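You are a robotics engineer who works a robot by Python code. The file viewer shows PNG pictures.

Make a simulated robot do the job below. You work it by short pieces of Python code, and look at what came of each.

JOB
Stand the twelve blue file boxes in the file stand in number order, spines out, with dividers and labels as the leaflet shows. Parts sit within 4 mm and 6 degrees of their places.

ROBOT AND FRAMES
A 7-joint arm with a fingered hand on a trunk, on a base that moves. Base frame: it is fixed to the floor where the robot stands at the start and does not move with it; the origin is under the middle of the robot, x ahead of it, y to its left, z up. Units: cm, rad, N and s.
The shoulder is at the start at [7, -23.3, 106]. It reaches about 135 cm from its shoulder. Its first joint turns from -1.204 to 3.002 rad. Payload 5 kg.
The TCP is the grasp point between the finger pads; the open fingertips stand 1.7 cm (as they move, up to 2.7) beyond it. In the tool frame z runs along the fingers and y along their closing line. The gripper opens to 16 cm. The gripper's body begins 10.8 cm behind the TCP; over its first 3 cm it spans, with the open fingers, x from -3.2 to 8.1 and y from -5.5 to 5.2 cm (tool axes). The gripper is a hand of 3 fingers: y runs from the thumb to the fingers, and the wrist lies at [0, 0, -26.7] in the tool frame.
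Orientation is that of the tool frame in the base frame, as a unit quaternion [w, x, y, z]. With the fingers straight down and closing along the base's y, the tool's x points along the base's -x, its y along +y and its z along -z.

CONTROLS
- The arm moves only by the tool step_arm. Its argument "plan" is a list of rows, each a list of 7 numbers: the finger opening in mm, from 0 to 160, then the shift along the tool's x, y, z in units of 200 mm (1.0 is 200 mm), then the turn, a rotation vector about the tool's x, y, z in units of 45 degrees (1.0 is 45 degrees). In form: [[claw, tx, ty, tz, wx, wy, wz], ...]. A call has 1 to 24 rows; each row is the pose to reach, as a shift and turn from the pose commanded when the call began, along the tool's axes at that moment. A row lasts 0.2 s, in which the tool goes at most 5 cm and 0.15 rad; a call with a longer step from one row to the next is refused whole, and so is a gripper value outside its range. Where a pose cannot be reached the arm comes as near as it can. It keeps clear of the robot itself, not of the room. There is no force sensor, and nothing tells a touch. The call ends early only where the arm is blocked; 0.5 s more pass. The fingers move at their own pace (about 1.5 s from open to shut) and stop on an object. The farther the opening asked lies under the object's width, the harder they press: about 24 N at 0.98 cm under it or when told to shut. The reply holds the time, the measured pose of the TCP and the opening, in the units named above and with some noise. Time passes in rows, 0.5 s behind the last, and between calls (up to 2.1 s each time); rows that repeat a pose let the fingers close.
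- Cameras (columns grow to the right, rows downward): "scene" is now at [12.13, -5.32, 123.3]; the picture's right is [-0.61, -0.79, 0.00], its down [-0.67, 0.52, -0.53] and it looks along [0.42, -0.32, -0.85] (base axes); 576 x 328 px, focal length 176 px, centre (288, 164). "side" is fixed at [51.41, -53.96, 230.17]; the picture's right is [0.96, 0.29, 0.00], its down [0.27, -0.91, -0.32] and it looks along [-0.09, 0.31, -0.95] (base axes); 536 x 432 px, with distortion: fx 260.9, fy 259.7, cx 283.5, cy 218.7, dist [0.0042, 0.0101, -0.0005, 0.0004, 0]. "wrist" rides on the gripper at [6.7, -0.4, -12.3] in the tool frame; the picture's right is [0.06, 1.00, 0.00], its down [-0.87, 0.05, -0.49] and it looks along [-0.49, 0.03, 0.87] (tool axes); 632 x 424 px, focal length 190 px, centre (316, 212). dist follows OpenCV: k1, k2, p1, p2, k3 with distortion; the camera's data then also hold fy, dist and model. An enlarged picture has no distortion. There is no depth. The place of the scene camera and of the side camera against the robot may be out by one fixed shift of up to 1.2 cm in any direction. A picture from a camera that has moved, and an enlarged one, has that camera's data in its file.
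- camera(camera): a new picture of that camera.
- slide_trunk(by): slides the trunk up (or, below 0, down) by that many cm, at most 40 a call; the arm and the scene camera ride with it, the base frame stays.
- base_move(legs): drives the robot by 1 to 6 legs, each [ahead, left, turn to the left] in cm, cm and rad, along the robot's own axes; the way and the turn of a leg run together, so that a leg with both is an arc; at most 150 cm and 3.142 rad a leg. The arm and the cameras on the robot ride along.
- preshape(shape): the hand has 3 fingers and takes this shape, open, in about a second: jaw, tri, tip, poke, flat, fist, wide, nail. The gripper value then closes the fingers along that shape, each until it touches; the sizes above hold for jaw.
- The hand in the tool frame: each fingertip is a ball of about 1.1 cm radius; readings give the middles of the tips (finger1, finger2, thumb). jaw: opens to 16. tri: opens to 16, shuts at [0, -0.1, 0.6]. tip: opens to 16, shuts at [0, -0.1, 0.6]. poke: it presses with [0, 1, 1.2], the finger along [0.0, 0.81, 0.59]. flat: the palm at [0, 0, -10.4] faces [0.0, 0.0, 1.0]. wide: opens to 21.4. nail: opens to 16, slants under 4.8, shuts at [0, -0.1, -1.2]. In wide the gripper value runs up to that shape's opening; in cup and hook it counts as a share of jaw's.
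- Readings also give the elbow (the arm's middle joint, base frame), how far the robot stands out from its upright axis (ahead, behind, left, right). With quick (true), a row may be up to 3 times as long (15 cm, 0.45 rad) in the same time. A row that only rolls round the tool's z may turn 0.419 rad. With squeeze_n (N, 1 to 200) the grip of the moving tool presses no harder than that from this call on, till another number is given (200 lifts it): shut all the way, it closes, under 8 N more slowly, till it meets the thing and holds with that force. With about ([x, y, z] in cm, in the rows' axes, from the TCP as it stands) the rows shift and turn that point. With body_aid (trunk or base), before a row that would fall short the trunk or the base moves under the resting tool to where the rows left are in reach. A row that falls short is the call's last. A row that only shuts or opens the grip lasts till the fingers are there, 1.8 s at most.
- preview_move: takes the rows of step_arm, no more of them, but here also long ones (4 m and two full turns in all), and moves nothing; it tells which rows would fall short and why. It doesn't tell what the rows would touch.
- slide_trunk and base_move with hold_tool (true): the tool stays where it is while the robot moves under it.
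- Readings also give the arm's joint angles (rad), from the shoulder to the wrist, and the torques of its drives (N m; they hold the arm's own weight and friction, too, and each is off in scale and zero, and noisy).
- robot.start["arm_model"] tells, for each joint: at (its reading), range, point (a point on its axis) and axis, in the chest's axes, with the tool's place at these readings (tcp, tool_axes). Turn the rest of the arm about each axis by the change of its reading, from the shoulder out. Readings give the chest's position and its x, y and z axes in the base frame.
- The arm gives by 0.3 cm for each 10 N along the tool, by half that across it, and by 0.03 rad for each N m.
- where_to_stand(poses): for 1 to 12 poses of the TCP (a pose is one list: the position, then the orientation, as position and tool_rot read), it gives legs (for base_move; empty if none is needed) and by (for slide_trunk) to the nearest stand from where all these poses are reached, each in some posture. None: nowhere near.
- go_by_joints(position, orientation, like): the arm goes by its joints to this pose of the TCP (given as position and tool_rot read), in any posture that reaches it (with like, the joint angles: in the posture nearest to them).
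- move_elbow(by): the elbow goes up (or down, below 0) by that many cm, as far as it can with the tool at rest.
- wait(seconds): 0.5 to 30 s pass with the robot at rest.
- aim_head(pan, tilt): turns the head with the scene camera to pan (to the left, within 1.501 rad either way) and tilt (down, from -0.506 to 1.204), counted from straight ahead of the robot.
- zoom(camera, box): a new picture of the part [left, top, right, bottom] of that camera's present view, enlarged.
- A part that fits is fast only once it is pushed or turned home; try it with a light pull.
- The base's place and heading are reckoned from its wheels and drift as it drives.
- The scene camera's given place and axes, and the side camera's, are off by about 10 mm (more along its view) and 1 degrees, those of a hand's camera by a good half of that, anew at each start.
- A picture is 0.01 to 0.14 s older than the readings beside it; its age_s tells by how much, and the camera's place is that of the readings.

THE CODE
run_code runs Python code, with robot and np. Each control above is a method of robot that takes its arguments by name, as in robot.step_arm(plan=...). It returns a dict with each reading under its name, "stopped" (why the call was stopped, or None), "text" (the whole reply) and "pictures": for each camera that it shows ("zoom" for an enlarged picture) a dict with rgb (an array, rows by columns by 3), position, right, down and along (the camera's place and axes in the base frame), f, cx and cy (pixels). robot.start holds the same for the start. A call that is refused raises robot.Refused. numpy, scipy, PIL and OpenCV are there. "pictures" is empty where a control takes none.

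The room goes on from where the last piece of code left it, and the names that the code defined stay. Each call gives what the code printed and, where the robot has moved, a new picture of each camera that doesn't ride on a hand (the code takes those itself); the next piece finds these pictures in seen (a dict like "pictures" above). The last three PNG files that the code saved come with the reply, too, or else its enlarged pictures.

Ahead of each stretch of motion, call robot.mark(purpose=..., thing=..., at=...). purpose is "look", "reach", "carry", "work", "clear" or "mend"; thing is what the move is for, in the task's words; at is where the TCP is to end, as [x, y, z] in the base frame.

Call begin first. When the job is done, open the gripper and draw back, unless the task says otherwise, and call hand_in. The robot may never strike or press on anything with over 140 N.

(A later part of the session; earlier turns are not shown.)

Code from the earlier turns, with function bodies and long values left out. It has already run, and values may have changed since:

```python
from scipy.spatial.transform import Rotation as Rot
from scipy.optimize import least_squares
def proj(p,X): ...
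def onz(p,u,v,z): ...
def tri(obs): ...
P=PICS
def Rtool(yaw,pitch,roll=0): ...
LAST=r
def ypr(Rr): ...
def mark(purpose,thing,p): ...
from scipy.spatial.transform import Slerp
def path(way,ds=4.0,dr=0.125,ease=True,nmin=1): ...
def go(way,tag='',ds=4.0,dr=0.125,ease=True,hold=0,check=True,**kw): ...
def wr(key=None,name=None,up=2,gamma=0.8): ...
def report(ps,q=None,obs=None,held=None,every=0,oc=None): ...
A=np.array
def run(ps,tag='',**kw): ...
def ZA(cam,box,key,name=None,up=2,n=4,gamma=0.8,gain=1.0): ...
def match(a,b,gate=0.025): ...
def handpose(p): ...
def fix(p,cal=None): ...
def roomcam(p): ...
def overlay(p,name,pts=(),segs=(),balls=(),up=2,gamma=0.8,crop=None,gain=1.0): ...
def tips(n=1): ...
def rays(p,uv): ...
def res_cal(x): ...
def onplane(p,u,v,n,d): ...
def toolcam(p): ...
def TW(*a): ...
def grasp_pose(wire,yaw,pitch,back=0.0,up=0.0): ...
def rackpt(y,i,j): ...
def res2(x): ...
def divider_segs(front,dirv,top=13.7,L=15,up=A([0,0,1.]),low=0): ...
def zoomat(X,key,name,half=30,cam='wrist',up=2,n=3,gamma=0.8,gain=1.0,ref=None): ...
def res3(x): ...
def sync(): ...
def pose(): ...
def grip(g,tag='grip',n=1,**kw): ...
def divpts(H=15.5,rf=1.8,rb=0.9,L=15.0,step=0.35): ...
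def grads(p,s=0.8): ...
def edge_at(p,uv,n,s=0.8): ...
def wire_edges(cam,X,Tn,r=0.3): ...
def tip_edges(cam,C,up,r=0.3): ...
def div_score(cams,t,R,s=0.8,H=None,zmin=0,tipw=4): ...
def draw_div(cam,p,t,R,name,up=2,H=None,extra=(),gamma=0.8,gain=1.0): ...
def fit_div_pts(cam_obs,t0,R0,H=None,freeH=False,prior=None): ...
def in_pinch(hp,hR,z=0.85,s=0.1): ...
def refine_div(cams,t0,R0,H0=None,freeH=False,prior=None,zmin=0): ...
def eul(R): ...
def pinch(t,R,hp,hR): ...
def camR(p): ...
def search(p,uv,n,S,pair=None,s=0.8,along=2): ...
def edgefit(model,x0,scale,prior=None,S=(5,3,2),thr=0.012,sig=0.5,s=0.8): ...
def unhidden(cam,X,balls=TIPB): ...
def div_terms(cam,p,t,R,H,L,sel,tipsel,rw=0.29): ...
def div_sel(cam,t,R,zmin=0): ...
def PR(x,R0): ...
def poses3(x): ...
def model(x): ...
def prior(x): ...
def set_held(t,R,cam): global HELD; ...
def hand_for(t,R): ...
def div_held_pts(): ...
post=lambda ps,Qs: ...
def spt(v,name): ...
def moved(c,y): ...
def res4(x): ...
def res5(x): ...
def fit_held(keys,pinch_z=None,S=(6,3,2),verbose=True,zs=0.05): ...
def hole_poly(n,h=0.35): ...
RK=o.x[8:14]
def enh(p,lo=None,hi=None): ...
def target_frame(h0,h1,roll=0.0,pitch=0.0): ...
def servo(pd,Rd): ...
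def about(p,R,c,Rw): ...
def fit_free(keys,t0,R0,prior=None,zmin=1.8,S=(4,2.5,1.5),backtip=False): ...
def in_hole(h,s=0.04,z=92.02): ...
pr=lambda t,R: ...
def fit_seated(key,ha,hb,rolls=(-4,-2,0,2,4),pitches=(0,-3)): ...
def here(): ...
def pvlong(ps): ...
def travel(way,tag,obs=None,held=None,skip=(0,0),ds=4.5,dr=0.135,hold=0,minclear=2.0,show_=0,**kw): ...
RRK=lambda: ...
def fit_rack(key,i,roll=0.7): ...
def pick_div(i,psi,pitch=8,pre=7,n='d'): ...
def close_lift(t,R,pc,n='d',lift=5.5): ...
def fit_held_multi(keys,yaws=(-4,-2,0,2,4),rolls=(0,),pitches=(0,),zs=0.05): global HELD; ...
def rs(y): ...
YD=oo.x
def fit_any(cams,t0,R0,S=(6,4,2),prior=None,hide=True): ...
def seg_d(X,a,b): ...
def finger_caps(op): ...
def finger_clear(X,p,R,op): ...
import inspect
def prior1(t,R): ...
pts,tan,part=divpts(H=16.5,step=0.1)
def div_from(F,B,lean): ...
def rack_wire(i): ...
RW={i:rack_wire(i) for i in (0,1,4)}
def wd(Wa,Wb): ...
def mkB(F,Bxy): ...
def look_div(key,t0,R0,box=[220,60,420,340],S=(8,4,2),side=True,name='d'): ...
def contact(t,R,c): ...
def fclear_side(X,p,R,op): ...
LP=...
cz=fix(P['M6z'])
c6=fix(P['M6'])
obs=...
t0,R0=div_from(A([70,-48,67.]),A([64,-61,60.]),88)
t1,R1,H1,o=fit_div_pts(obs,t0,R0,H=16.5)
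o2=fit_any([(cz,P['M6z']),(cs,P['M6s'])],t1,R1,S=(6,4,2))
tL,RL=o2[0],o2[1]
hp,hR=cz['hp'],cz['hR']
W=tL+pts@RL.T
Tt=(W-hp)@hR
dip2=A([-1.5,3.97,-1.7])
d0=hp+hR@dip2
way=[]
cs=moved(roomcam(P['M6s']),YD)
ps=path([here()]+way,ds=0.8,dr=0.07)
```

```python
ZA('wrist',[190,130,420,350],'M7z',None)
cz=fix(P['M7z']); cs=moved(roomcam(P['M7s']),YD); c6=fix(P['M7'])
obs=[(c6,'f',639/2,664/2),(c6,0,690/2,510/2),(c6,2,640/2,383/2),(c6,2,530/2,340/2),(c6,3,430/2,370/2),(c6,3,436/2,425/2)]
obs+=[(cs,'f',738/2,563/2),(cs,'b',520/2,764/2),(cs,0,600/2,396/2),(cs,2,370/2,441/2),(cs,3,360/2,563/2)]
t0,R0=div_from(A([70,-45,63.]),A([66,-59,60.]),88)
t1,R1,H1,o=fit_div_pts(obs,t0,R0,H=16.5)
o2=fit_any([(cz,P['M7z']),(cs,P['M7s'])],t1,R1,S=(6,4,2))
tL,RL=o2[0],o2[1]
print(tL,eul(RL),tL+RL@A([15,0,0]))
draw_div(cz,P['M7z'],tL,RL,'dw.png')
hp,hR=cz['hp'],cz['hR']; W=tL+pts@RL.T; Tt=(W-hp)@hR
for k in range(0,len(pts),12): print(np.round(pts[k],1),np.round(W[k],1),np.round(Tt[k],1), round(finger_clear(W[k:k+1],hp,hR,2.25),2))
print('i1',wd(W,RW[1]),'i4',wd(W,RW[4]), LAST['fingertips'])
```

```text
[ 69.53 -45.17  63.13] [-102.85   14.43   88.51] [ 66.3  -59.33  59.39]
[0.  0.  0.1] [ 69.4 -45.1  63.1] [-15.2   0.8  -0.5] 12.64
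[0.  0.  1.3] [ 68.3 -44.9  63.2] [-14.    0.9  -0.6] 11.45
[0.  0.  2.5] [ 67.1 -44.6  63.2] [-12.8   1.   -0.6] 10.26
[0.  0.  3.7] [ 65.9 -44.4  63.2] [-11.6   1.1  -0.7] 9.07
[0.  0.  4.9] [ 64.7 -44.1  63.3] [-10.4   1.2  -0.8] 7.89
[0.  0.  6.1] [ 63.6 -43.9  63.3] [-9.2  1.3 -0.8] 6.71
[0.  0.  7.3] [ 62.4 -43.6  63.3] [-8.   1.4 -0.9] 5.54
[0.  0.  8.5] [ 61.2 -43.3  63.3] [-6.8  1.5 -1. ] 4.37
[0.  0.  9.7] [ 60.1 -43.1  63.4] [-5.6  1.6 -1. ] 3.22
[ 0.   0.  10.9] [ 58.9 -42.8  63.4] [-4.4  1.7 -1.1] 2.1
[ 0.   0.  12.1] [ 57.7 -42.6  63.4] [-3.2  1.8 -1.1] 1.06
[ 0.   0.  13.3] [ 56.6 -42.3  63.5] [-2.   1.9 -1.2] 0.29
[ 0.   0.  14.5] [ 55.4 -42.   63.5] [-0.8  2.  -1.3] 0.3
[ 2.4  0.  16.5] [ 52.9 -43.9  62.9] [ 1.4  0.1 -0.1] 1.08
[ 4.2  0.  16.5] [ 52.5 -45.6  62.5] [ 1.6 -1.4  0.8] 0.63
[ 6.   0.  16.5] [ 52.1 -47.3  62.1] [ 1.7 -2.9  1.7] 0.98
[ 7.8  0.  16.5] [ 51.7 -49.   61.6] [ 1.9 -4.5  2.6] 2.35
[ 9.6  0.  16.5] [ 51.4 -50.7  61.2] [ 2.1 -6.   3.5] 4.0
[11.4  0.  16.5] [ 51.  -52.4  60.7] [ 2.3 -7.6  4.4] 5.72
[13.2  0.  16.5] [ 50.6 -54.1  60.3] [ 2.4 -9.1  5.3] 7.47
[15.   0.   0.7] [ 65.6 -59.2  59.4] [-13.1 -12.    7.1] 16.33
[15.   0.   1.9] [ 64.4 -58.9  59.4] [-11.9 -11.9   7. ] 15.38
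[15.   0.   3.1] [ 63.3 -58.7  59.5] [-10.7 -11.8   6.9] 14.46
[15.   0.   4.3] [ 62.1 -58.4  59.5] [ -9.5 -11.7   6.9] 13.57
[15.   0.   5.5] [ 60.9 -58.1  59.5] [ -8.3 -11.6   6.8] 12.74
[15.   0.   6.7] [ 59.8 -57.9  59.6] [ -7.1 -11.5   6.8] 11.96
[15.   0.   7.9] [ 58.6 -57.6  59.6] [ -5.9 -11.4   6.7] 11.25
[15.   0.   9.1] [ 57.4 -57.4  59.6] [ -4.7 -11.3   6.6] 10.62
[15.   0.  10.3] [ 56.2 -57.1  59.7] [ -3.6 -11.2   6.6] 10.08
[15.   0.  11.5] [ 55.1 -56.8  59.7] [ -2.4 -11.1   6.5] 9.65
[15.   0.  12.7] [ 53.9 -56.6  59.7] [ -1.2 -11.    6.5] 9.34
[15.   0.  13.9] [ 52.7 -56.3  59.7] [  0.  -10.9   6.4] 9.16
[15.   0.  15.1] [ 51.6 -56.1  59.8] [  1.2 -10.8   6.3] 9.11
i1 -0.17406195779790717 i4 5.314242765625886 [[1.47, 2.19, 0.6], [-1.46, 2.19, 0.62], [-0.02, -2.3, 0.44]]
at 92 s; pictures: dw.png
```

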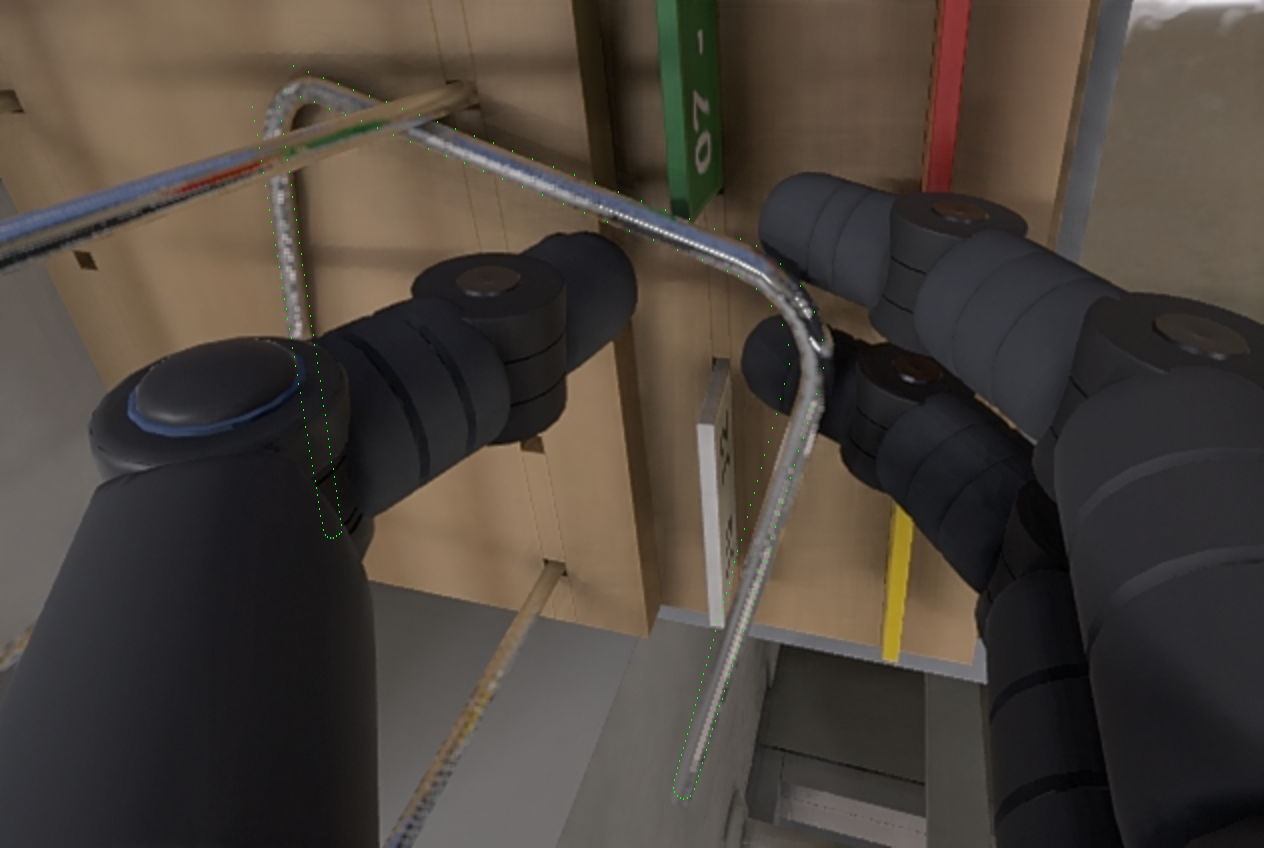

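```python
g0,p0,R0=here()
ball=p0+R0@A([-1.5,2.2,0.6])
ps=[]
for k,g in enumerate([30,38,46,54,62,62]):
    s=min(1,(g-22)/40)
    R=Rtool(-97+4*s,74+4*s,90); p=ball-R@A([-1.5,g/20+1.1,0.6])
    ps.append((g,p,R))
    print(g,np.round(p,1),'lab %.2f i1 %.1f'%tuple(finger_clear(X,p,R,g/10) for X in (LP,RW[1])))
mark('mend','divider',ps[-1][1])
r=run(ps,'release')
wr('M8','m8.png'); ZA('side',[215,275,305,348],'M8s','m8s.png'); print(LAST['fingertips'])
```

```text
30 [ 54.5 -44.7  62.9] lab 0.43 i1 2.0
38 [ 54.5 -45.1  63. ] lab 0.50 i1 1.7
46 [ 54.5 -45.6  63.1] lab 0.57 i1 1.6
54 [ 54.5 -46.   63.1] lab 0.64 i1 1.7
62 [ 54.5 -46.4  63.1] lab 0.72 i1 1.8
62 [ 54.5 -46.4  63.1] lab 0.72 i1 1.8
release t 93.6 stop None room [ 54.45 -46.44  63.27] ypr [-93.04  78.09  89.93] open 6.28 q [1.56 0.76 1.75 0.87 1.23 0.19 1.99] el [ 32.  -2. 105.] zc 105.92
   model [1.55 0.77 1.76 0.85 1.23 0.2  2.  ]
[[1.47, 4.11, 0.61], [-1.49, 4.21, 0.6], [0.04, -4.29, 0.55]]
at 94 s; pictures: scene, side, m8.png, m8s.png
```

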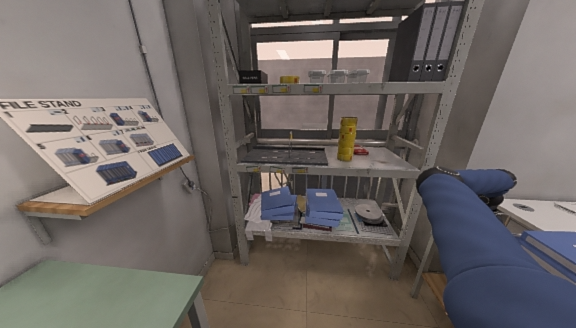

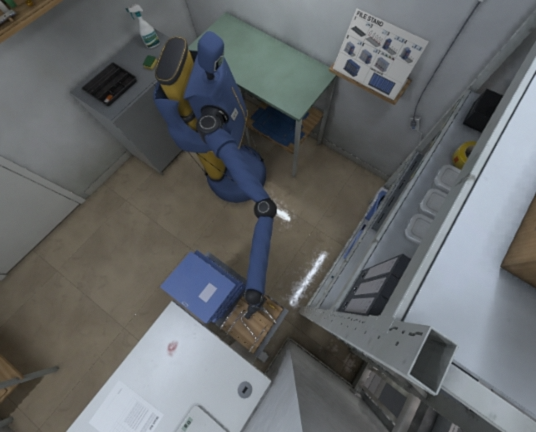

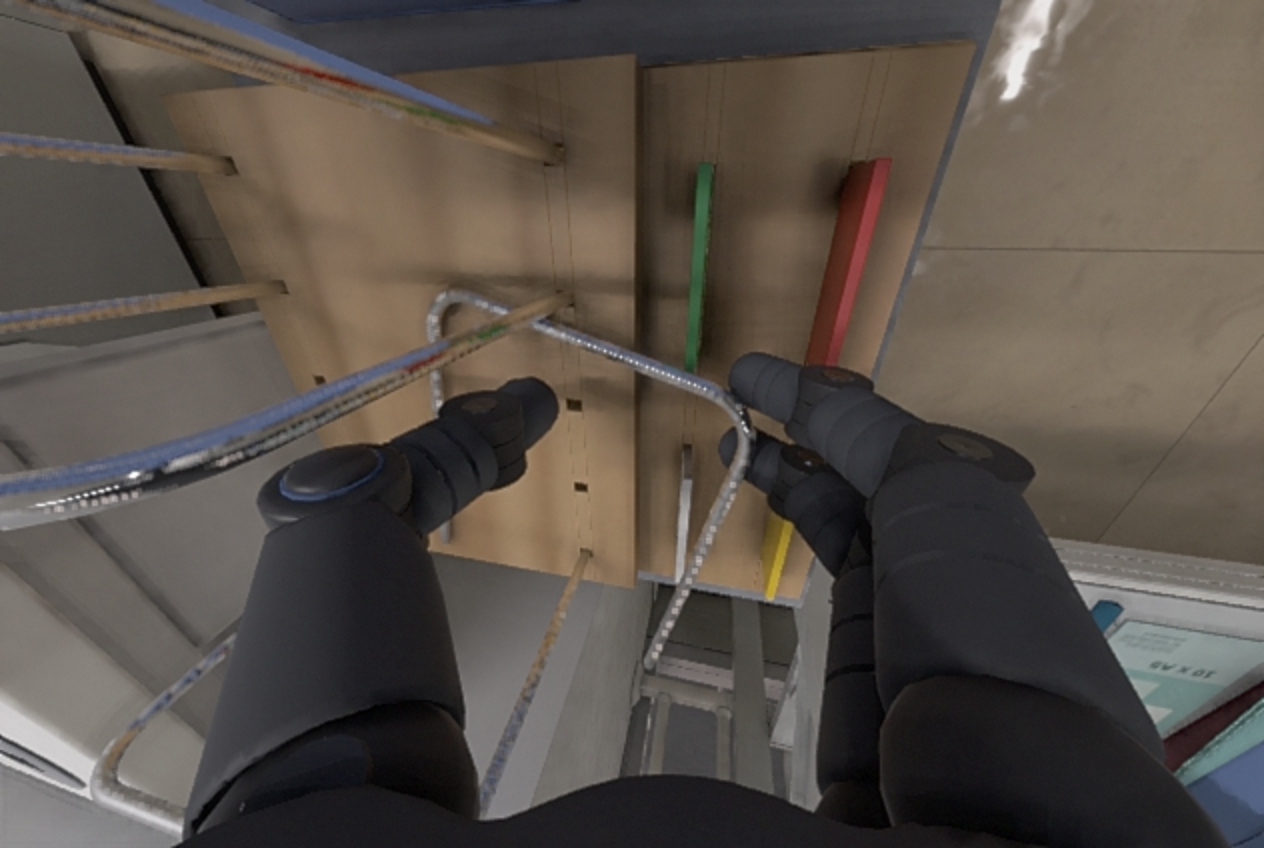

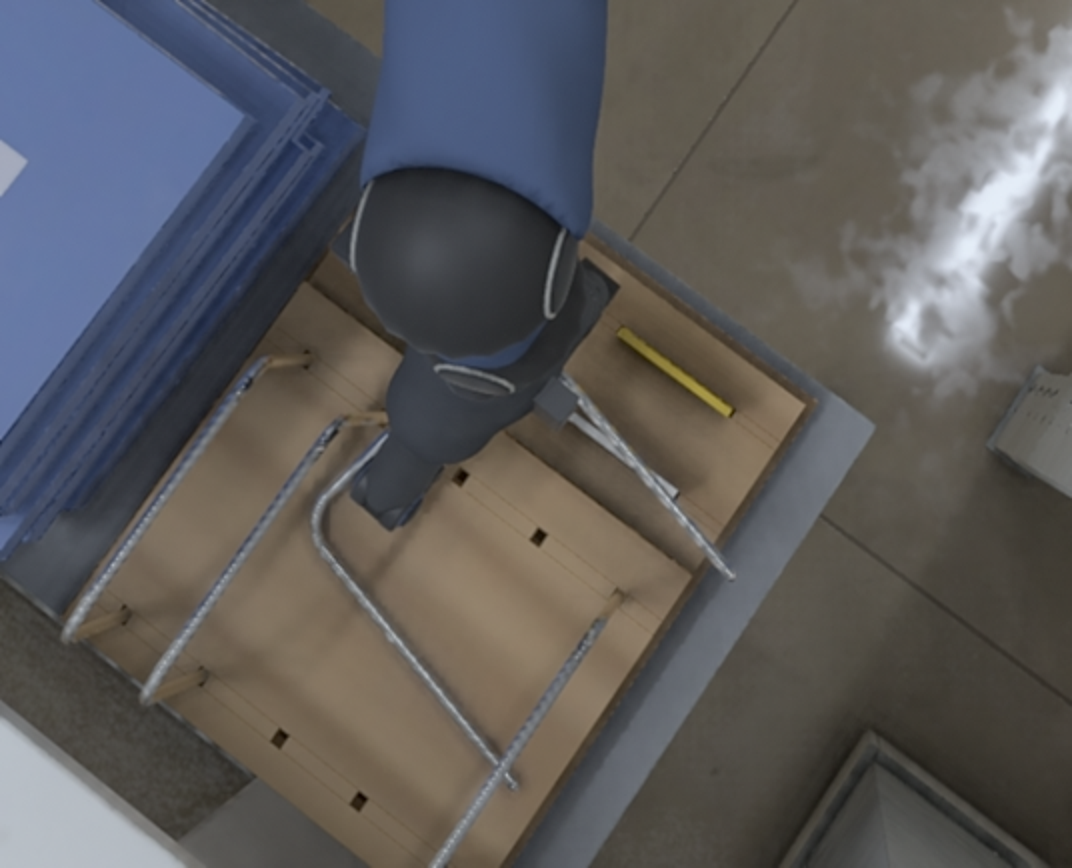

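```python
ZA('wrist',[190,125,430,350],'M8z',None)
cz=fix(P['M8z']); cs=moved(roomcam(P['M8s']),YD); c6=fix(P['M8'])
obs=[(c6,'f',650/2,664/2),(c6,'b',447/2,537/2),(c6,0,710/2,528/2),(c6,2,660/2,371/2),(c6,2,570/2,337/2),(c6,3,437/2,380/2)]
obs+=[(cs,'f',731/2,577/2),(cs,'b',513/2,784/2),(cs,0,600/2,420/2),(cs,2,350/2,467/2),(cs,3,360/2,596/2)]
t1,R1,H1,o=fit_div_pts(obs,tL,RL,H=16.5)
print(t1,eul(R1),t1+R1@A([15,0,0]),np.round(o.fun,1))
t1b,R1b,H1b,ob=fit_div_pts(obs,tL,RL,H=16.5,freeH=True)
print(t1b,eul(R1b),t1b+R1b@A([15,0,0]),H1b,np.round(ob.fun,1))
divpts.__defaults__=(15.5,1.8,1.8,15.0,0.35)
o2=fit_any([(cz,P['M8z']),(cs,P['M8s'])],t1,R1,S=(4,2.5,1.5))
tL,RL=o2[0],o2[1]
print(tL,eul(RL),tL+RL@A([15,0,0]))
draw_div(cz,P['M8z'],tL,RL,'dw.png'); draw_div(cs,P['M8s'],tL,RL,'ds.png')
pts,tan,part=divpts(H=16.5,step=0.1)
hp,hR=cz['hp'],cz['hR']; W=tL+pts@RL.T; Tt=(W-hp)@hR
for k in range(96,200,8): print(np.round(pts[k],1),np.round(W[k],1),np.round(Tt[k],1))
```

```text
[ 69.81 -45.93  63.21] [-102.18   12.99   89.93] [ 66.73 -60.21  59.83] [ -1.2 -15.2  -0.2  -2.7  -6.1   2.9 -11.   -4.5  -2.8  -3.8  -9.5  11.1  -0.9  -5.2  10.4  -1.5   6.5 -11.7  11.4   0.1  -0.3   0.    0.1   0.    0.1   0. ]
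[ 70.   -45.97  63.13] [-102.35   13.15   88.8 ] [ 66.88 -60.24  59.71] 16.86260162070978 [ -0.8 -16.7   0.7  -1.   -2.5   1.4 -10.3  -0.7   1.7  -7.4  -0.2   9.3  -0.5   2.   10.1  -1.4   5.4  -0.9  10.2   0.2  -0.3  -0.    0.    0.    0.1   0.4]
[ 69.62 -45.79  63.36] [-101.74   14.38   88.39] [ 66.66 -60.02  59.63]
[0.  0.  9.7] [ 60.1 -43.9  63.6] [-5.5  2.7 -0.9]
[ 0.   0.  10.5] [ 59.3 -43.7  63.6] [-4.7  2.8 -0.9]
[ 0.   0.  11.3] [ 58.5 -43.6  63.7] [-3.9  2.9 -1. ]
[ 0.   0.  12.1] [ 57.8 -43.4  63.7] [-3.2  3.  -1. ]
[ 0.   0.  12.9] [ 57.  -43.3  63.7] [-2.4  3.1 -1.1]
[ 0.   0.  13.7] [ 56.2 -43.1  63.7] [-1.6  3.2 -1.1]
[ 0.   0.  14.5] [ 55.4 -42.9  63.8] [-0.8  3.3 -1.2]
[ 1.8  0.  16.5] [ 53.1 -44.3  63.4] [ 1.5  2.  -0.5]
[ 3.   0.  16.5] [ 52.9 -45.4  63.1] [1.6 0.9 0.1]
[ 4.2  0.  16.5] [ 52.6 -46.5  62.8] [ 1.8 -0.1  0.6]
[ 5.4  0.  16.5] [ 52.4 -47.7  62.5] [ 2.  -1.2  1.1]
[ 6.6  0.  16.5] [ 52.1 -48.8  62.2] [ 2.2 -2.3  1.6]
[ 7.8  0.  16.5] [ 51.9 -49.9  61.9] [ 2.3 -3.3  2.2]
at 94 s; pictures: dw.png, ds.png
```

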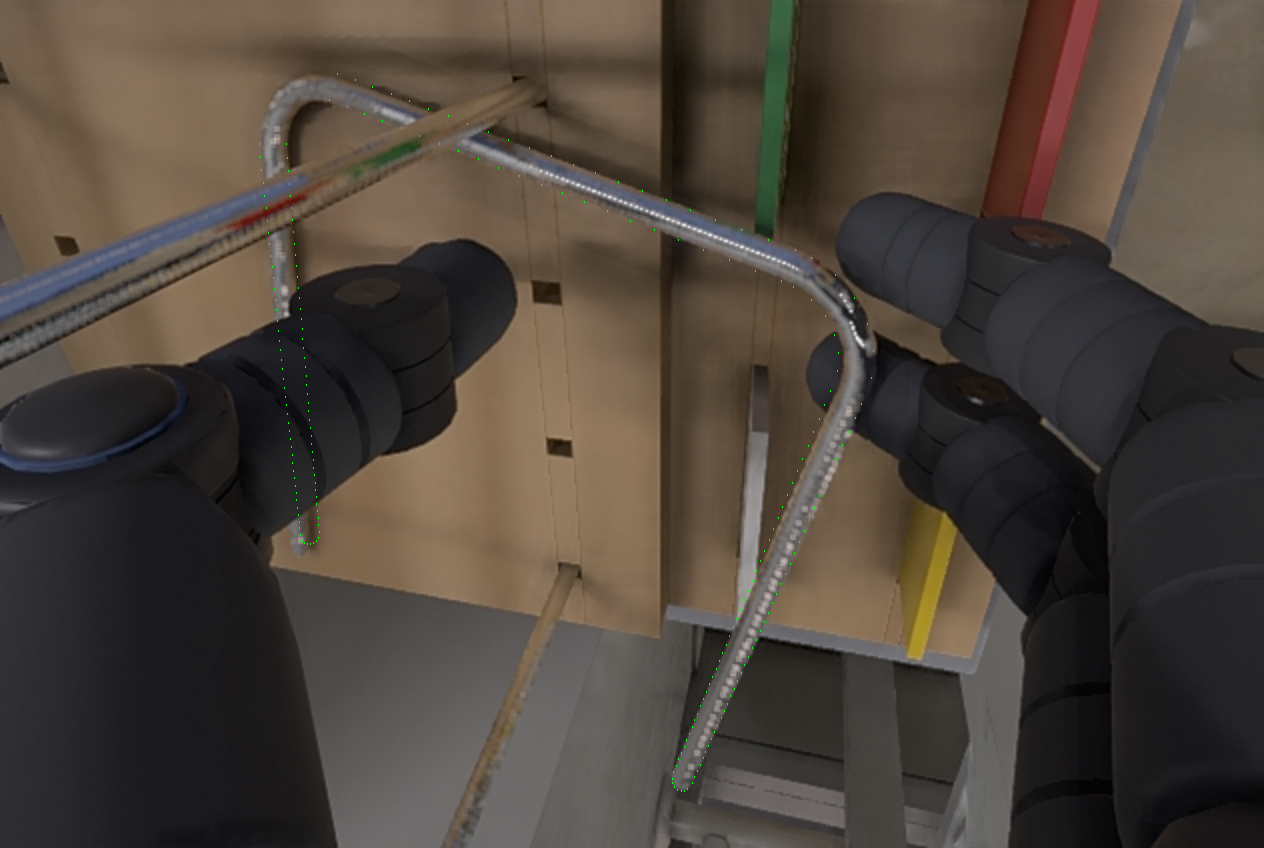

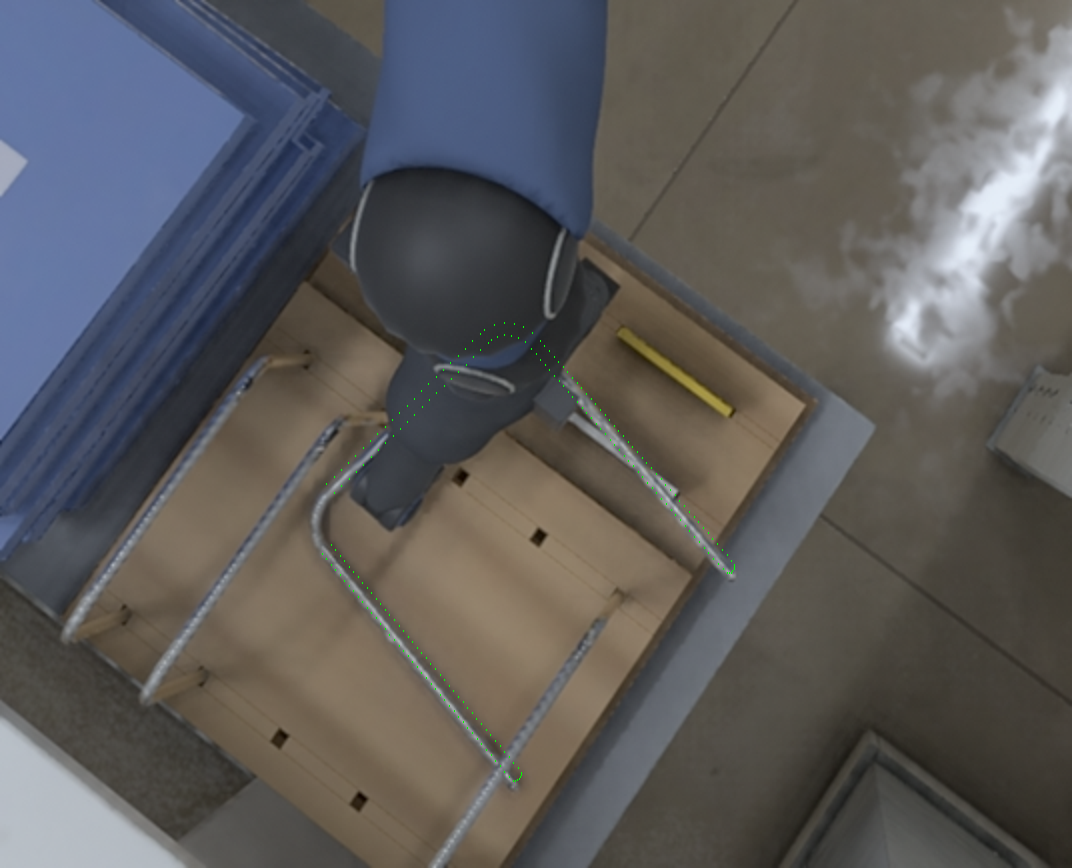

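```python
g0,p0,R0=here()
way=[(62,p0+A([0,-0.45,-0.8]),R0),(62,p0+A([0,-0.65,-1.6]),R0)]
for g,p,R in way: print(np.round(p,1),'lab %.2f i1 %.1f'%tuple(finger_clear(X,p,R,g/10) for X in (LP,RW[1])), np.round(p+R@A([-1.5,4.2,.6]),2))
mark('mend','divider',way[-1][1])
r=go(way,'setdown',ds=0.5,dr=0.05)
ZA('wrist',[190,125,430,350],'M9z',None); cz=fix(P['M9z'])
o2=fit_any([(cz,P['M9z'])],tL+A([0,-0.6,-1.4]),Rot.from_rotvec(RL[:,2]*np.radians(0)).as_matrix()@div_from(tL+A([0,-0.6,-1.4]),tL+RL@A([15,0,0])+A([0,-0.7,0.2]),90)[1],S=(10,5,2))
tL,RL=o2[0],o2[1]
print(tL,eul(RL),tL+RL@A([15,0,0]))
draw_div(cz,P['M9z'],tL,RL,'dw.png'); ZA('side',[215,275,305,348],'M9s','m9s.png')
hp,hR=cz['hp'],cz['hR']; W=tL+pts@RL.T; Tt=(W-hp)@hR
for k in range(96,200,8): print(np.round(pts[k],1),np.round(W[k],1),np.round(Tt[k],1))
```

```text
[ 54.5 -46.9  62.3] lab 0.37 i1 1.9 [ 56.22 -42.97  60.88]
[ 54.5 -47.1  61.5] lab -0.12 i1 1.9 [ 56.22 -43.17  60.08]
setdown t 95.2 stop None room [ 54.45 -47.15  61.52] ypr [-93.04  78.09  89.93] open 6.2 q [1.53 0.78 1.78 0.84 1.22 0.19 2.  ] el [ 32.  -3. 104.] zc 105.92
   model [1.54 0.79 1.8  0.81 1.21 0.21 2.01]
[ 69.72 -46.18  61.65] [-101.05    5.64   91.  ] [ 66.86 -60.83  60.18]
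[0.  0.  9.7] [ 60.2 -44.3  61.5] [-5.7  3.1 -0.5]
[ 0.   0.  10.5] [ 59.4 -44.1  61.5] [-4.9  3.2 -0.5]
[ 0.   0.  11.3] [ 58.6 -44.   61.5] [-4.1  3.3 -0.6]
[ 0.   0.  12.1] [ 57.9 -43.8  61.4] [-3.3  3.4 -0.6]
[ 0.   0.  12.9] [ 57.1 -43.7  61.4] [-2.5  3.5 -0.6]
[ 0.   0.  13.7] [ 56.3 -43.5  61.4] [-1.7  3.6 -0.6]
[ 0.   0.  14.5] [ 55.5 -43.4  61.4] [-0.9  3.7 -0.6]
[ 1.8  0.  16.5] [ 53.2 -44.7  61.2] [ 1.3  2.3 -0.1]
[ 3.   0.  16.5] [ 53.  -45.9  61.1] [1.5 1.2 0.3]
[ 4.2  0.  16.5] [ 52.7 -47.1  61. ] [1.6 0.1 0.6]
[ 5.4  0.  16.5] [ 52.5 -48.3  60.8] [ 1.8 -1.1  1. ]
[ 6.6  0.  16.5] [ 52.3 -49.4  60.7] [ 2.  -2.2  1.4]
[ 7.8  0.  16.5] [ 52.  -50.6  60.6] [ 2.1 -3.3  1.7]
at 95 s; pictures: scene, side, dw.png, m9s.png
```

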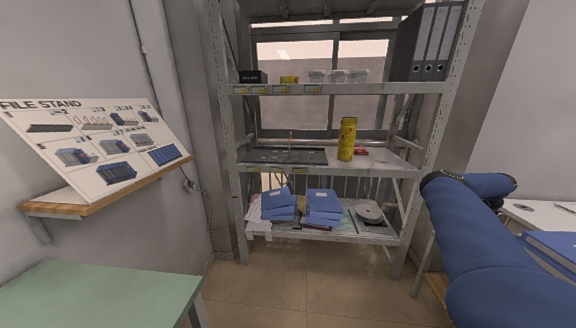

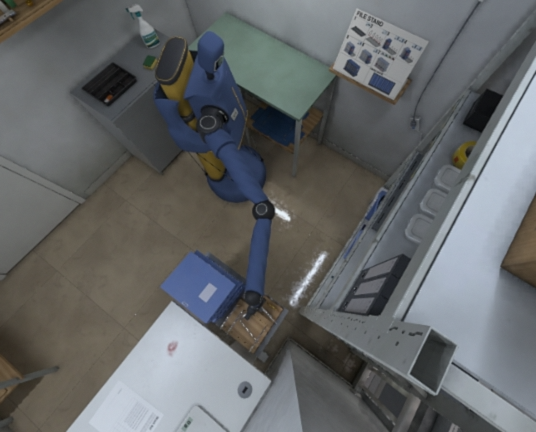

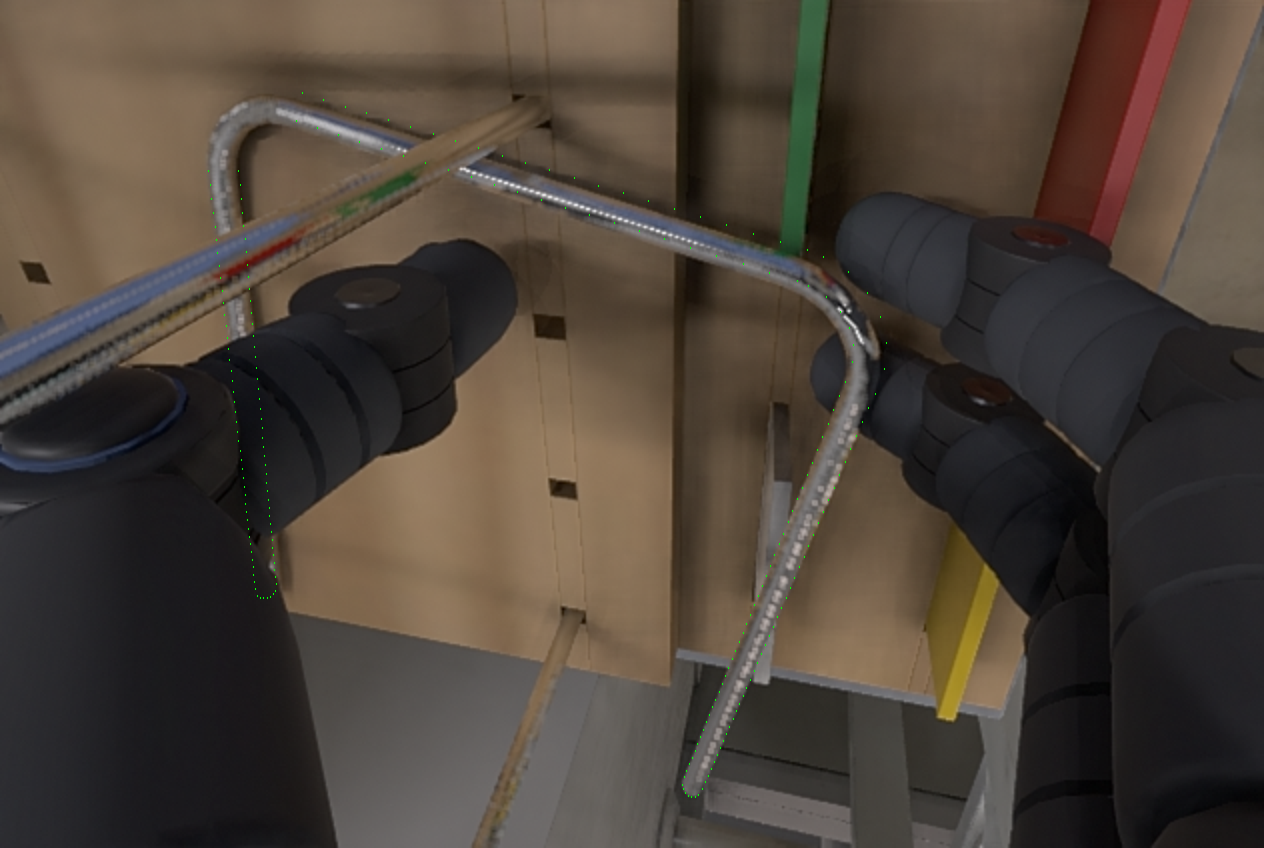

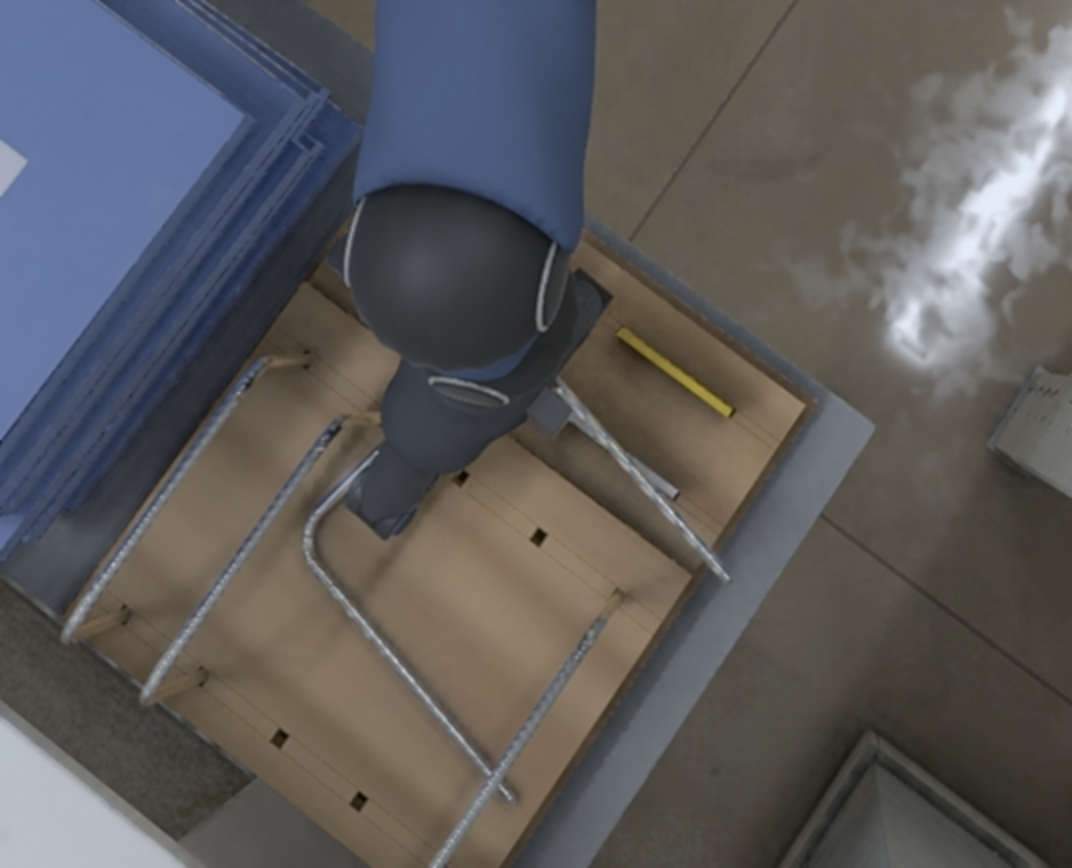

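```python
def pnp(c,XU,w=(0.5,0.02)):
    def mk(x):
        d=dict(c); Rr=Rot.from_rotvec(x[3:]).as_matrix()
        d['position']=A(c['position'])+x[:3]
        for k in('right','down','along'): d[k]=Rr@A(c[k])
        if 'hp' in c: d['hp']=d['position']+Rr@(c['hp']-A(c['position'])); d['hR']=Rr@c['hR']
        return d
    def res(x):
        d=mk(x); return np.r_[np.concatenate([A(proj(d,X)).ravel()[:2]-A(uv) for X,uv in XU]),x[:3]/w[0],x[3:]/w[1]]
    o=least_squares(res,np.zeros(6)); return mk(o.x),o
XU=[(rackpt(RK,1,0),(531/2,111/2)),(rackpt(RK,2,0),(549.5/2,327/2)),(rackpt(RK,3,0),(563.5/2,489/2)),(rackpt(RK,4,0),(573.5/2,615/2)),(rackpt(RK,2,1),(35/2,273/2))]
for X,uv in XU: print(np.round(A(proj(cz,X)).ravel()[:2]*2,1),A(uv)*2)
c2,o=pnp(cz,XU); print(np.round(o.x,3),np.round(o.fun,1))
cs=moved(roomcam(P['M9s']),YD)
obs=[(c2,'f',693/2,786/2),(c2,0,765/2,612/2),(c2,0,835/2,455/2),(c2,2,760/2,262/2),(c2,2,560/2,195/2),(c2,2,340/2,126/2),(c2,3,224/2,190/2),(c2,3,237/2,320/2)]
obs2=obs+[(cs,'f',726/2,578/2),(cs,'b',512/2,799/2),(cs,0,600/2,431/2),(cs,2,345/2,485/2),(cs,3,360/2,623/2)]
def prb(t,R): return [((t+R@A([15,0,0]))[2]-60.11)*20,((t+R@A([15,0,14]))[2]-60.11)*20]
for ob_,fh in [(obs,False),(obs2,False),(obs2,True)]:
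    t1,R1,H1,o=fit_div_pts(ob_,tL,RL,H=16.5,prior=prb,freeH=fh)
    print(np.round(t1,2),eul(R1),np.round(t1+R1@A([15,0,0]),2),H1,np.round(o.fun,1))
    print('  leg13.5',np.round(t1+R1@A([0,0,13.5]),2),'tool',np.round((t1+R1@A([0,0,13.5])-c2['hp'])@c2['hR'],2),'bar2',np.round(t1+R1@A([2,0,H1]),2))
print(c2['hp'],cz['hp'])
```

```text
[524.7 110. ] [531. 111.]
[543.2 328.1] [549.5 327. ]
[557.1 491.8] [563.5 489. ]
[567.9 619.3] [573.5 615. ]
[ 26.7 271.7] [ 35. 273.]
[-0.1  -0.1   0.14  0.   -0.01 -0.  ] [ 0.   0.  -0.1 -0.1 -0.2  0.   0.2  0.1  0.  -0.1 -0.2 -0.2  0.3  0.1 -0.3 -0.1]
[ 69.71 -46.31  61.92] [-101.12    6.77   90.04] [ 66.84 -60.92  60.16] 16.5 [-0.1 -0.9 -0.2  1.6 -1.3  0.6 -1.4  0.8 -1.2  2.   0.9  0.7 -0.  -0.   0.1 -0.1 -0.  -0.1  0. ]
  leg13.5 [ 56.46 -43.7   61.92] tool [-1.94  3.5  -0.88] bar2 [ 53.13 -45.07  61.68]
[ 69.81 -46.31  61.87] [-100.84    6.21   90.8 ] [ 67.01 -60.96  60.25] 16.5 [ 0.  -0.8  0.2 -0.7 -5.3 -0.1 -3.9 -3.8 -0.1  2.1 -2.2  5.  -0.3 -9.8 -0.9  0.1 -1.3 -5.1  4.9  2.9 -1.   0.  -0.   0.1 -0.   0.  -0.   0. ]
  leg13.5 [ 56.56 -43.75  61.69] tool [-2.04  3.5  -0.65] bar2 [ 53.24 -45.14  61.43]
[ 69.93 -46.33  61.83] [-100.81    6.57   90.01] [ 67.14 -60.96  60.12] 16.73086956096925 [ 0.5 -1.2  1.  -0.4 -4.6  1.7 -1.5 -1.  -2.3  1.7  3.6  4.3 -0.2 -3.5 -0.3  0.  -2.1  0.7  4.6  0.1  0.1  0.1 -0.1  0.1 -0.1  0.  -0.1  0.2]
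  leg13.5 [ 56.67 -43.79  61.83] tool [-2.16  3.44 -0.78] bar2 [ 53.13 -45.14  61.6 ]
[ 54.33 -47.2   61.77] [ 54.37 -47.11  61.6 ]
at 95 s; pictures: none, as the robot has not moved
```

```python
tL,RL,_,o=fit_div_pts(obs,tL,RL,H=16.5,prior=prb)
tL=tL+A([0,0,-0.05])
W=tL+pts@RL.T
dH=c2['hp']-here()[1]; dRH=c2['hR']@here()[2].T   # true - commanded
print(dH, np.degrees(Rot.from_matrix(dRH).as_rotvec()))
def hand_on_leg(t,R,psi,pitch,h,zt=0.55):
    Rg=R@Rtool(psi,pitch,0); X=t+R@A([0,0,h]); return X-Rg@A([0,-0.05,zt]),Rg
pg,Rg=hand_on_leg(tL,RL,-66,5,12.7)
print(pg,ypr(Rg), np.round(Rg,2))
p0,R0=c2['hp'],c2['hR']
b0=p0+R0@A([0,4.2,0.6]); b1=pg+Rg@A([0,2.0,0.6])
sl=Slerp([0,1],Rot.from_matrix([R0,Rg]))
psT=[]
for g,s,b in [(62,0,b0+A([0,0.1,-0.3])),(62,0.05,b0+A([0.5,0.45,-0.15])),(54,0.2,b0+A([1.1,0.75,0.25])),(44,0.45,b0+A([1.8,0.95,0.6])),(34,0.7,b1+A([-0.3,0.15,-0.15])),(24,0.9,b1+A([0,0.1,0])),(18,1,b1)]:
    R=sl(s).as_matrix(); p=b-R@A([0,g/20+1.1,0.6]); psT.append((g,p,R))
    print(g,np.round(p,2),np.round(b,2),'lab %.2f i1 %.1f own %.2f'%tuple(finger_clear(X,p,R,g/10) for X in (LP,RW[1],W)),'cam',np.round(p+R@A([8.1,0,-12.3]),1))
```

```text
[-0.18 -0.13  0.23] [ 0.07 -0.31 -0.1 ]
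[ 57.24 -43.64  62.37] [-84.56  72.07 105.81] [[-0.98  0.18  0.03]
 [ 0.17  0.94 -0.31]
 [-0.08 -0.3  -0.95]]
62 [ 54.33 -47.1   61.47] [ 54.55 -43.12  60.01] lab -0.14 i1 1.6 own 0.44 cam [ 46.3 -44.1  73.5]
62 [ 54.8  -46.74  61.64] [ 55.05 -42.77  60.16] lab -0.32 i1 2.0 own 0.64 cam [ 46.8 -43.7  73.6]
54 [ 55.35 -46.02  62.  ] [ 55.65 -42.47  60.56] lab -0.02 i1 2.4 own 0.63 cam [ 47.2 -42.6  73.8]
44 [ 55.97 -45.29  62.31] [ 56.35 -42.27  60.91] lab 0.15 i1 2.8 own 0.53 cam [ 47.8 -41.3  73.9]
34 [ 56.91 -44.3   62.4 ] [ 57.33 -41.8   61.06] lab -0.18 i1 3.9 own 0.99 cam [ 48.6 -39.8  73.7]
24 [ 57.22 -43.84  62.45] [ 57.63 -41.85  61.21] lab -0.05 i1 4.4 own 0.98 cam [ 48.9 -38.9  73.6]
18 [ 57.24 -43.64  62.37] [ 57.63 -41.95  61.21] lab -0.00 i1 4.6 own 0.85 cam [ 48.9 -38.5  73.4]
at 95 s; pictures: none, as the robot has not moved
```

```python
pg,Rg=hand_on_leg(tL,RL,-70,5,12.7)
b1=pg+Rg@A([0,2.0,0.6]); sl=Slerp([0,1],Rot.from_matrix([R0,Rg]))
psT=[]
for g,s,b in [(62,0,b0+A([0.15,0.05,-0.25])),(62,0.05,b0+A([0.8,0.3,-0.1])),(54,0.2,b0+A([1.35,0.6,0.3])),(44,0.45,b0+A([1.9,0.9,0.7])),(34,0.7,b1+A([-0.5,-0.05,0.0])),(24,0.9,b1+A([-0.1,0.0,0.05])),(18,1,b1)]:
    R=sl(s).as_matrix(); p=b-R@A([0,g/20+1.1,0.6]); psT.append((g,p,R))
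    print(g,np.round(p,2),np.round(b,2),'lab %.2f i1 %.1f own %.2f'%tuple(finger_clear(X,p,R,g/10) for X in (LP,RW[1],W)))
ps=[(g,p-dH,dRH.T@R) for g,p,R in psT]
mark('mend','divider',ps[-1][1])
r=run(ps,'topinch')
ZA('wrist',[190,125,430,350],'N1z',None); cz=fix(P['N1z'])
draw_div(cz,P['N1z'],tL,RL,'dw.png'); ZA('side',[215,275,305,348],'N1s','n1s.png'); print(LAST['fingertips'])
```

```text
62 [ 54.48 -47.15  61.52] [ 54.7  -43.17  60.06] lab -0.07 i1 1.8 own 0.39
62 [ 55.1  -46.89  61.67] [ 55.35 -42.92  60.21] lab -0.12 i1 2.3 own 0.54
54 [ 55.59 -46.19  62.  ] [ 55.9  -42.62  60.61] lab 0.22 i1 2.6 own 0.45
44 [ 56.06 -45.39  62.32] [ 56.45 -42.32  61.01] lab 0.27 i1 2.8 own 0.43
34 [ 56.7  -44.52  62.56] [ 57.13 -41.96  61.35] lab 0.21 i1 3.4 own 0.71
24 [ 57.11 -43.97  62.5 ] [ 57.53 -41.91  61.4 ] lab 0.22 i1 4.0 own 0.86
18 [ 57.23 -43.68  62.39] [ 57.63 -41.91  61.35] lab 0.19 i1 4.2 own 0.85
topinch t 97.1 stop None room [ 57.39 -43.6   62.15] ypr [-80.91  76.05 109.3 ] open 2.17 q [1.56 0.69 1.79 0.94 1.15 0.17 2.11] el [ 34.   2. 105.] zc 105.92
   model [1.56 0.69 1.8  0.92 1.14 0.18 2.12]
[[1.48, 2.16, 0.58], [-1.49, 1.93, 0.59], [-0.05, -2.09, 0.35]]
at 97 s; pictures: scene, side, dw.png, n1s.png
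```

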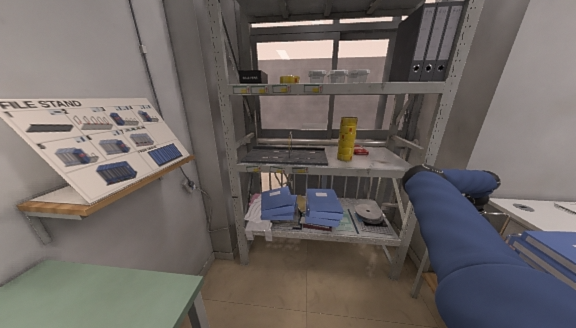

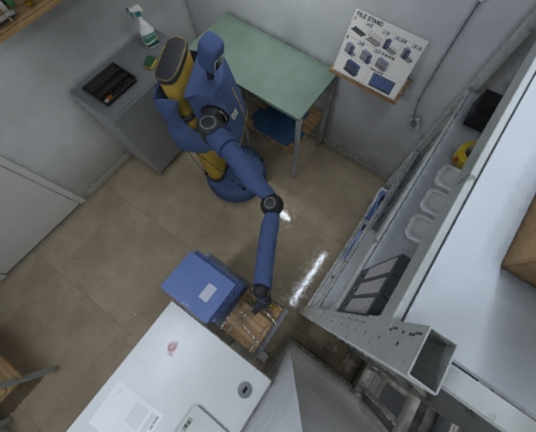

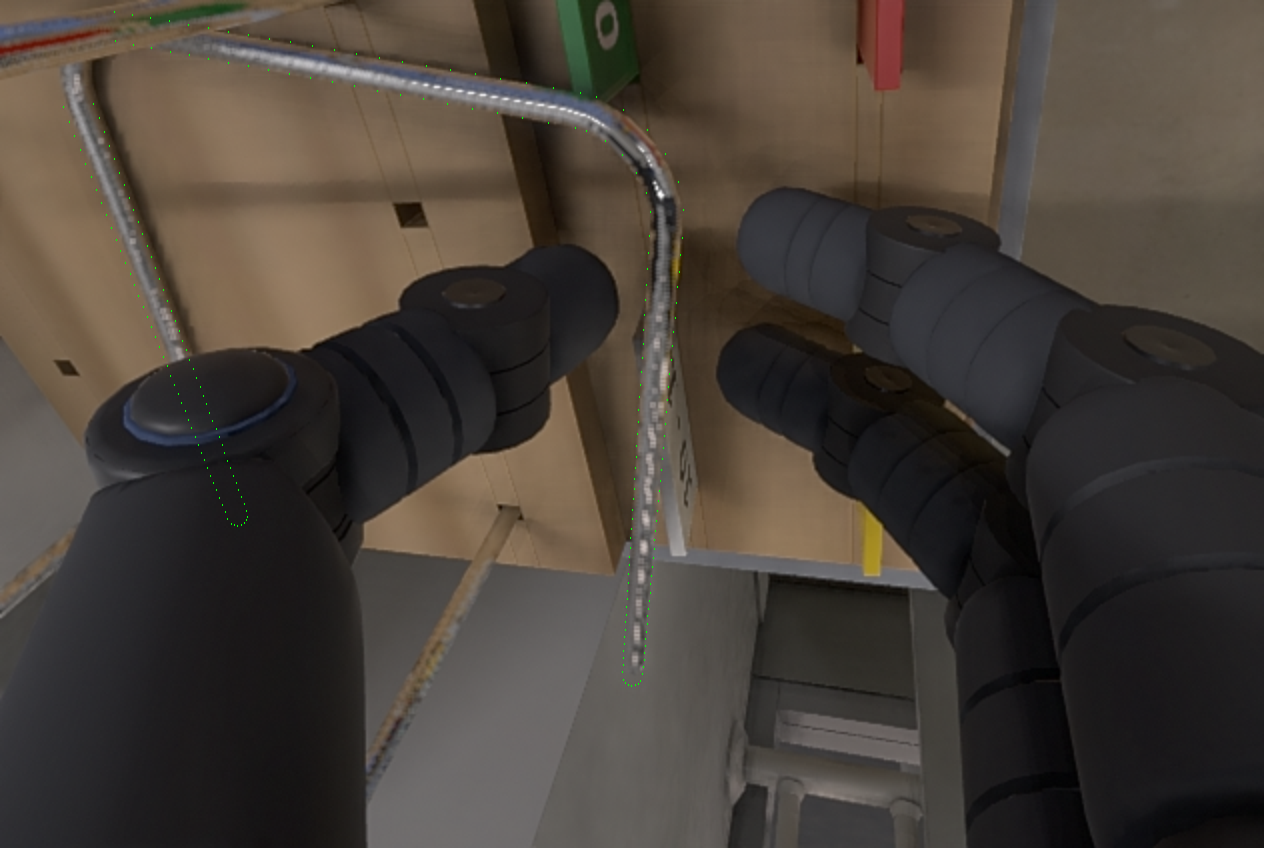

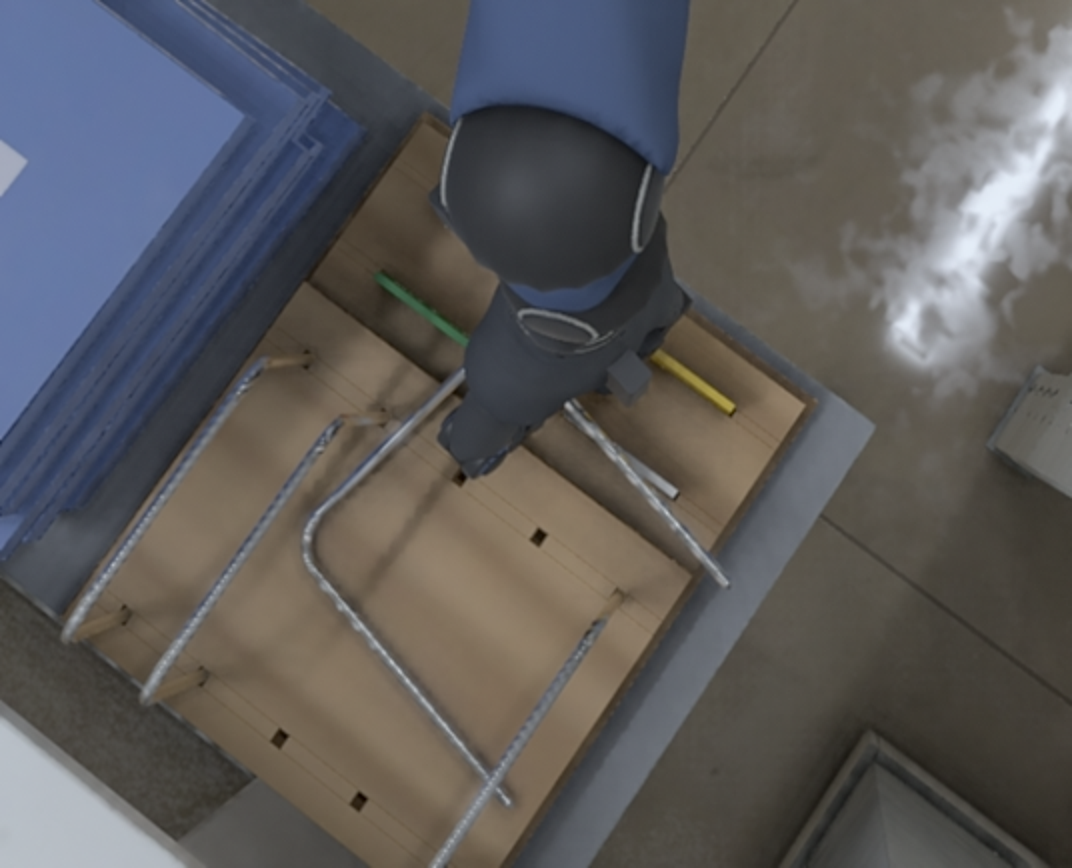

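```python
ZA('wrist',[150,90,450,340],'N1y',None); cy_=fix(P['N1y'])
XU=[(rackpt(RK,2,0),(411/2,215/2)),(rackpt(RK,4,0),(510.5/2,513/2)),(rackpt(RK,2,1),(66/2,368/2))]
c2,o=pnp(cz,XU,w=(0.3,0.01)); print(np.round(o.x,3),np.round(o.fun,1))
obs=[(c2,'f',634/2,670/2),(c2,0,643/2,540/2),(c2,0,661/2,290/2),(c2,2,540/2,104/2),(c2,2,400/2,79/2),(c2,2,250/2,52/2),(c2,3,90/2,130/2),(c2,3,170/2,330/2)]
t1,R1,H1,o=fit_div_pts(obs,tL,RL,H=16.5,prior=prb)
print(np.round(t1,2),eul(R1),np.round(t1+R1@A([15,0,0]),2),np.round(o.fun,1))
for h in (11.2,12.7,14.2): print('  leg',h,np.round(t1+R1@A([0,0,h]),2),'tool',np.round((t1+R1@A([0,0,h])-c2['hp'])@c2['hR'],2))
t2,R2,_=fit_any([(c2,P['N1z'])],t1,R1,S=(3,2,1.5))
print(np.round(t2,2),eul(R2),np.round(t2+R2@A([15,0,0]),2))
for h in (11.2,12.7,14.2): print('  leg',h,np.round(t2+R2@A([0,0,h]),2),'tool',np.round((t2+R2@A([0,0,h])-c2['hp'])@c2['hR'],2))
draw_div(c2,P['N1z'],t1,R1,'dw.png')
# label tops from two wrist views
print('green corner',tri([c2,pnp(fix(P['M9z']),[(rackpt(RK,1,0),(531/2,111/2)),(rackpt(RK,2,0),(549.5/2,327/2)),(rackpt(RK,3,0),(563.5/2,489/2)),(rackpt(RK,4,0),(573.5/2,615/2)),(rackpt(RK,2,1),(35/2,273/2))])[0]],[(872/2,575/2),(946/2,719/2)]) if False else '')
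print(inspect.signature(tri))
```

```text
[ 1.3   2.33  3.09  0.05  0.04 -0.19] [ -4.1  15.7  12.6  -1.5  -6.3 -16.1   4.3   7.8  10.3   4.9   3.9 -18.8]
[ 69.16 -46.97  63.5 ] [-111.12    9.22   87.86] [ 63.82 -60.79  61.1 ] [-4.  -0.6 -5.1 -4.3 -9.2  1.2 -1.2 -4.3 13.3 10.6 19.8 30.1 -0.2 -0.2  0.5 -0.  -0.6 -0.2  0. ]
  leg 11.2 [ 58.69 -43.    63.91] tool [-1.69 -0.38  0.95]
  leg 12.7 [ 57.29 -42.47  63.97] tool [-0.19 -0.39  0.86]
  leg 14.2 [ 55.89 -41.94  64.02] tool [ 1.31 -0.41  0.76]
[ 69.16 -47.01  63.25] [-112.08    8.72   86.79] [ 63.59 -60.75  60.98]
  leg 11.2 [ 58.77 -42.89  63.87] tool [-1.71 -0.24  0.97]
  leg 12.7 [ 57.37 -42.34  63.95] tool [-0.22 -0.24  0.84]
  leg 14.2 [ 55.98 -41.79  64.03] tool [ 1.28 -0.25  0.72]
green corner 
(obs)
at 97 s; pictures: dw.png
```

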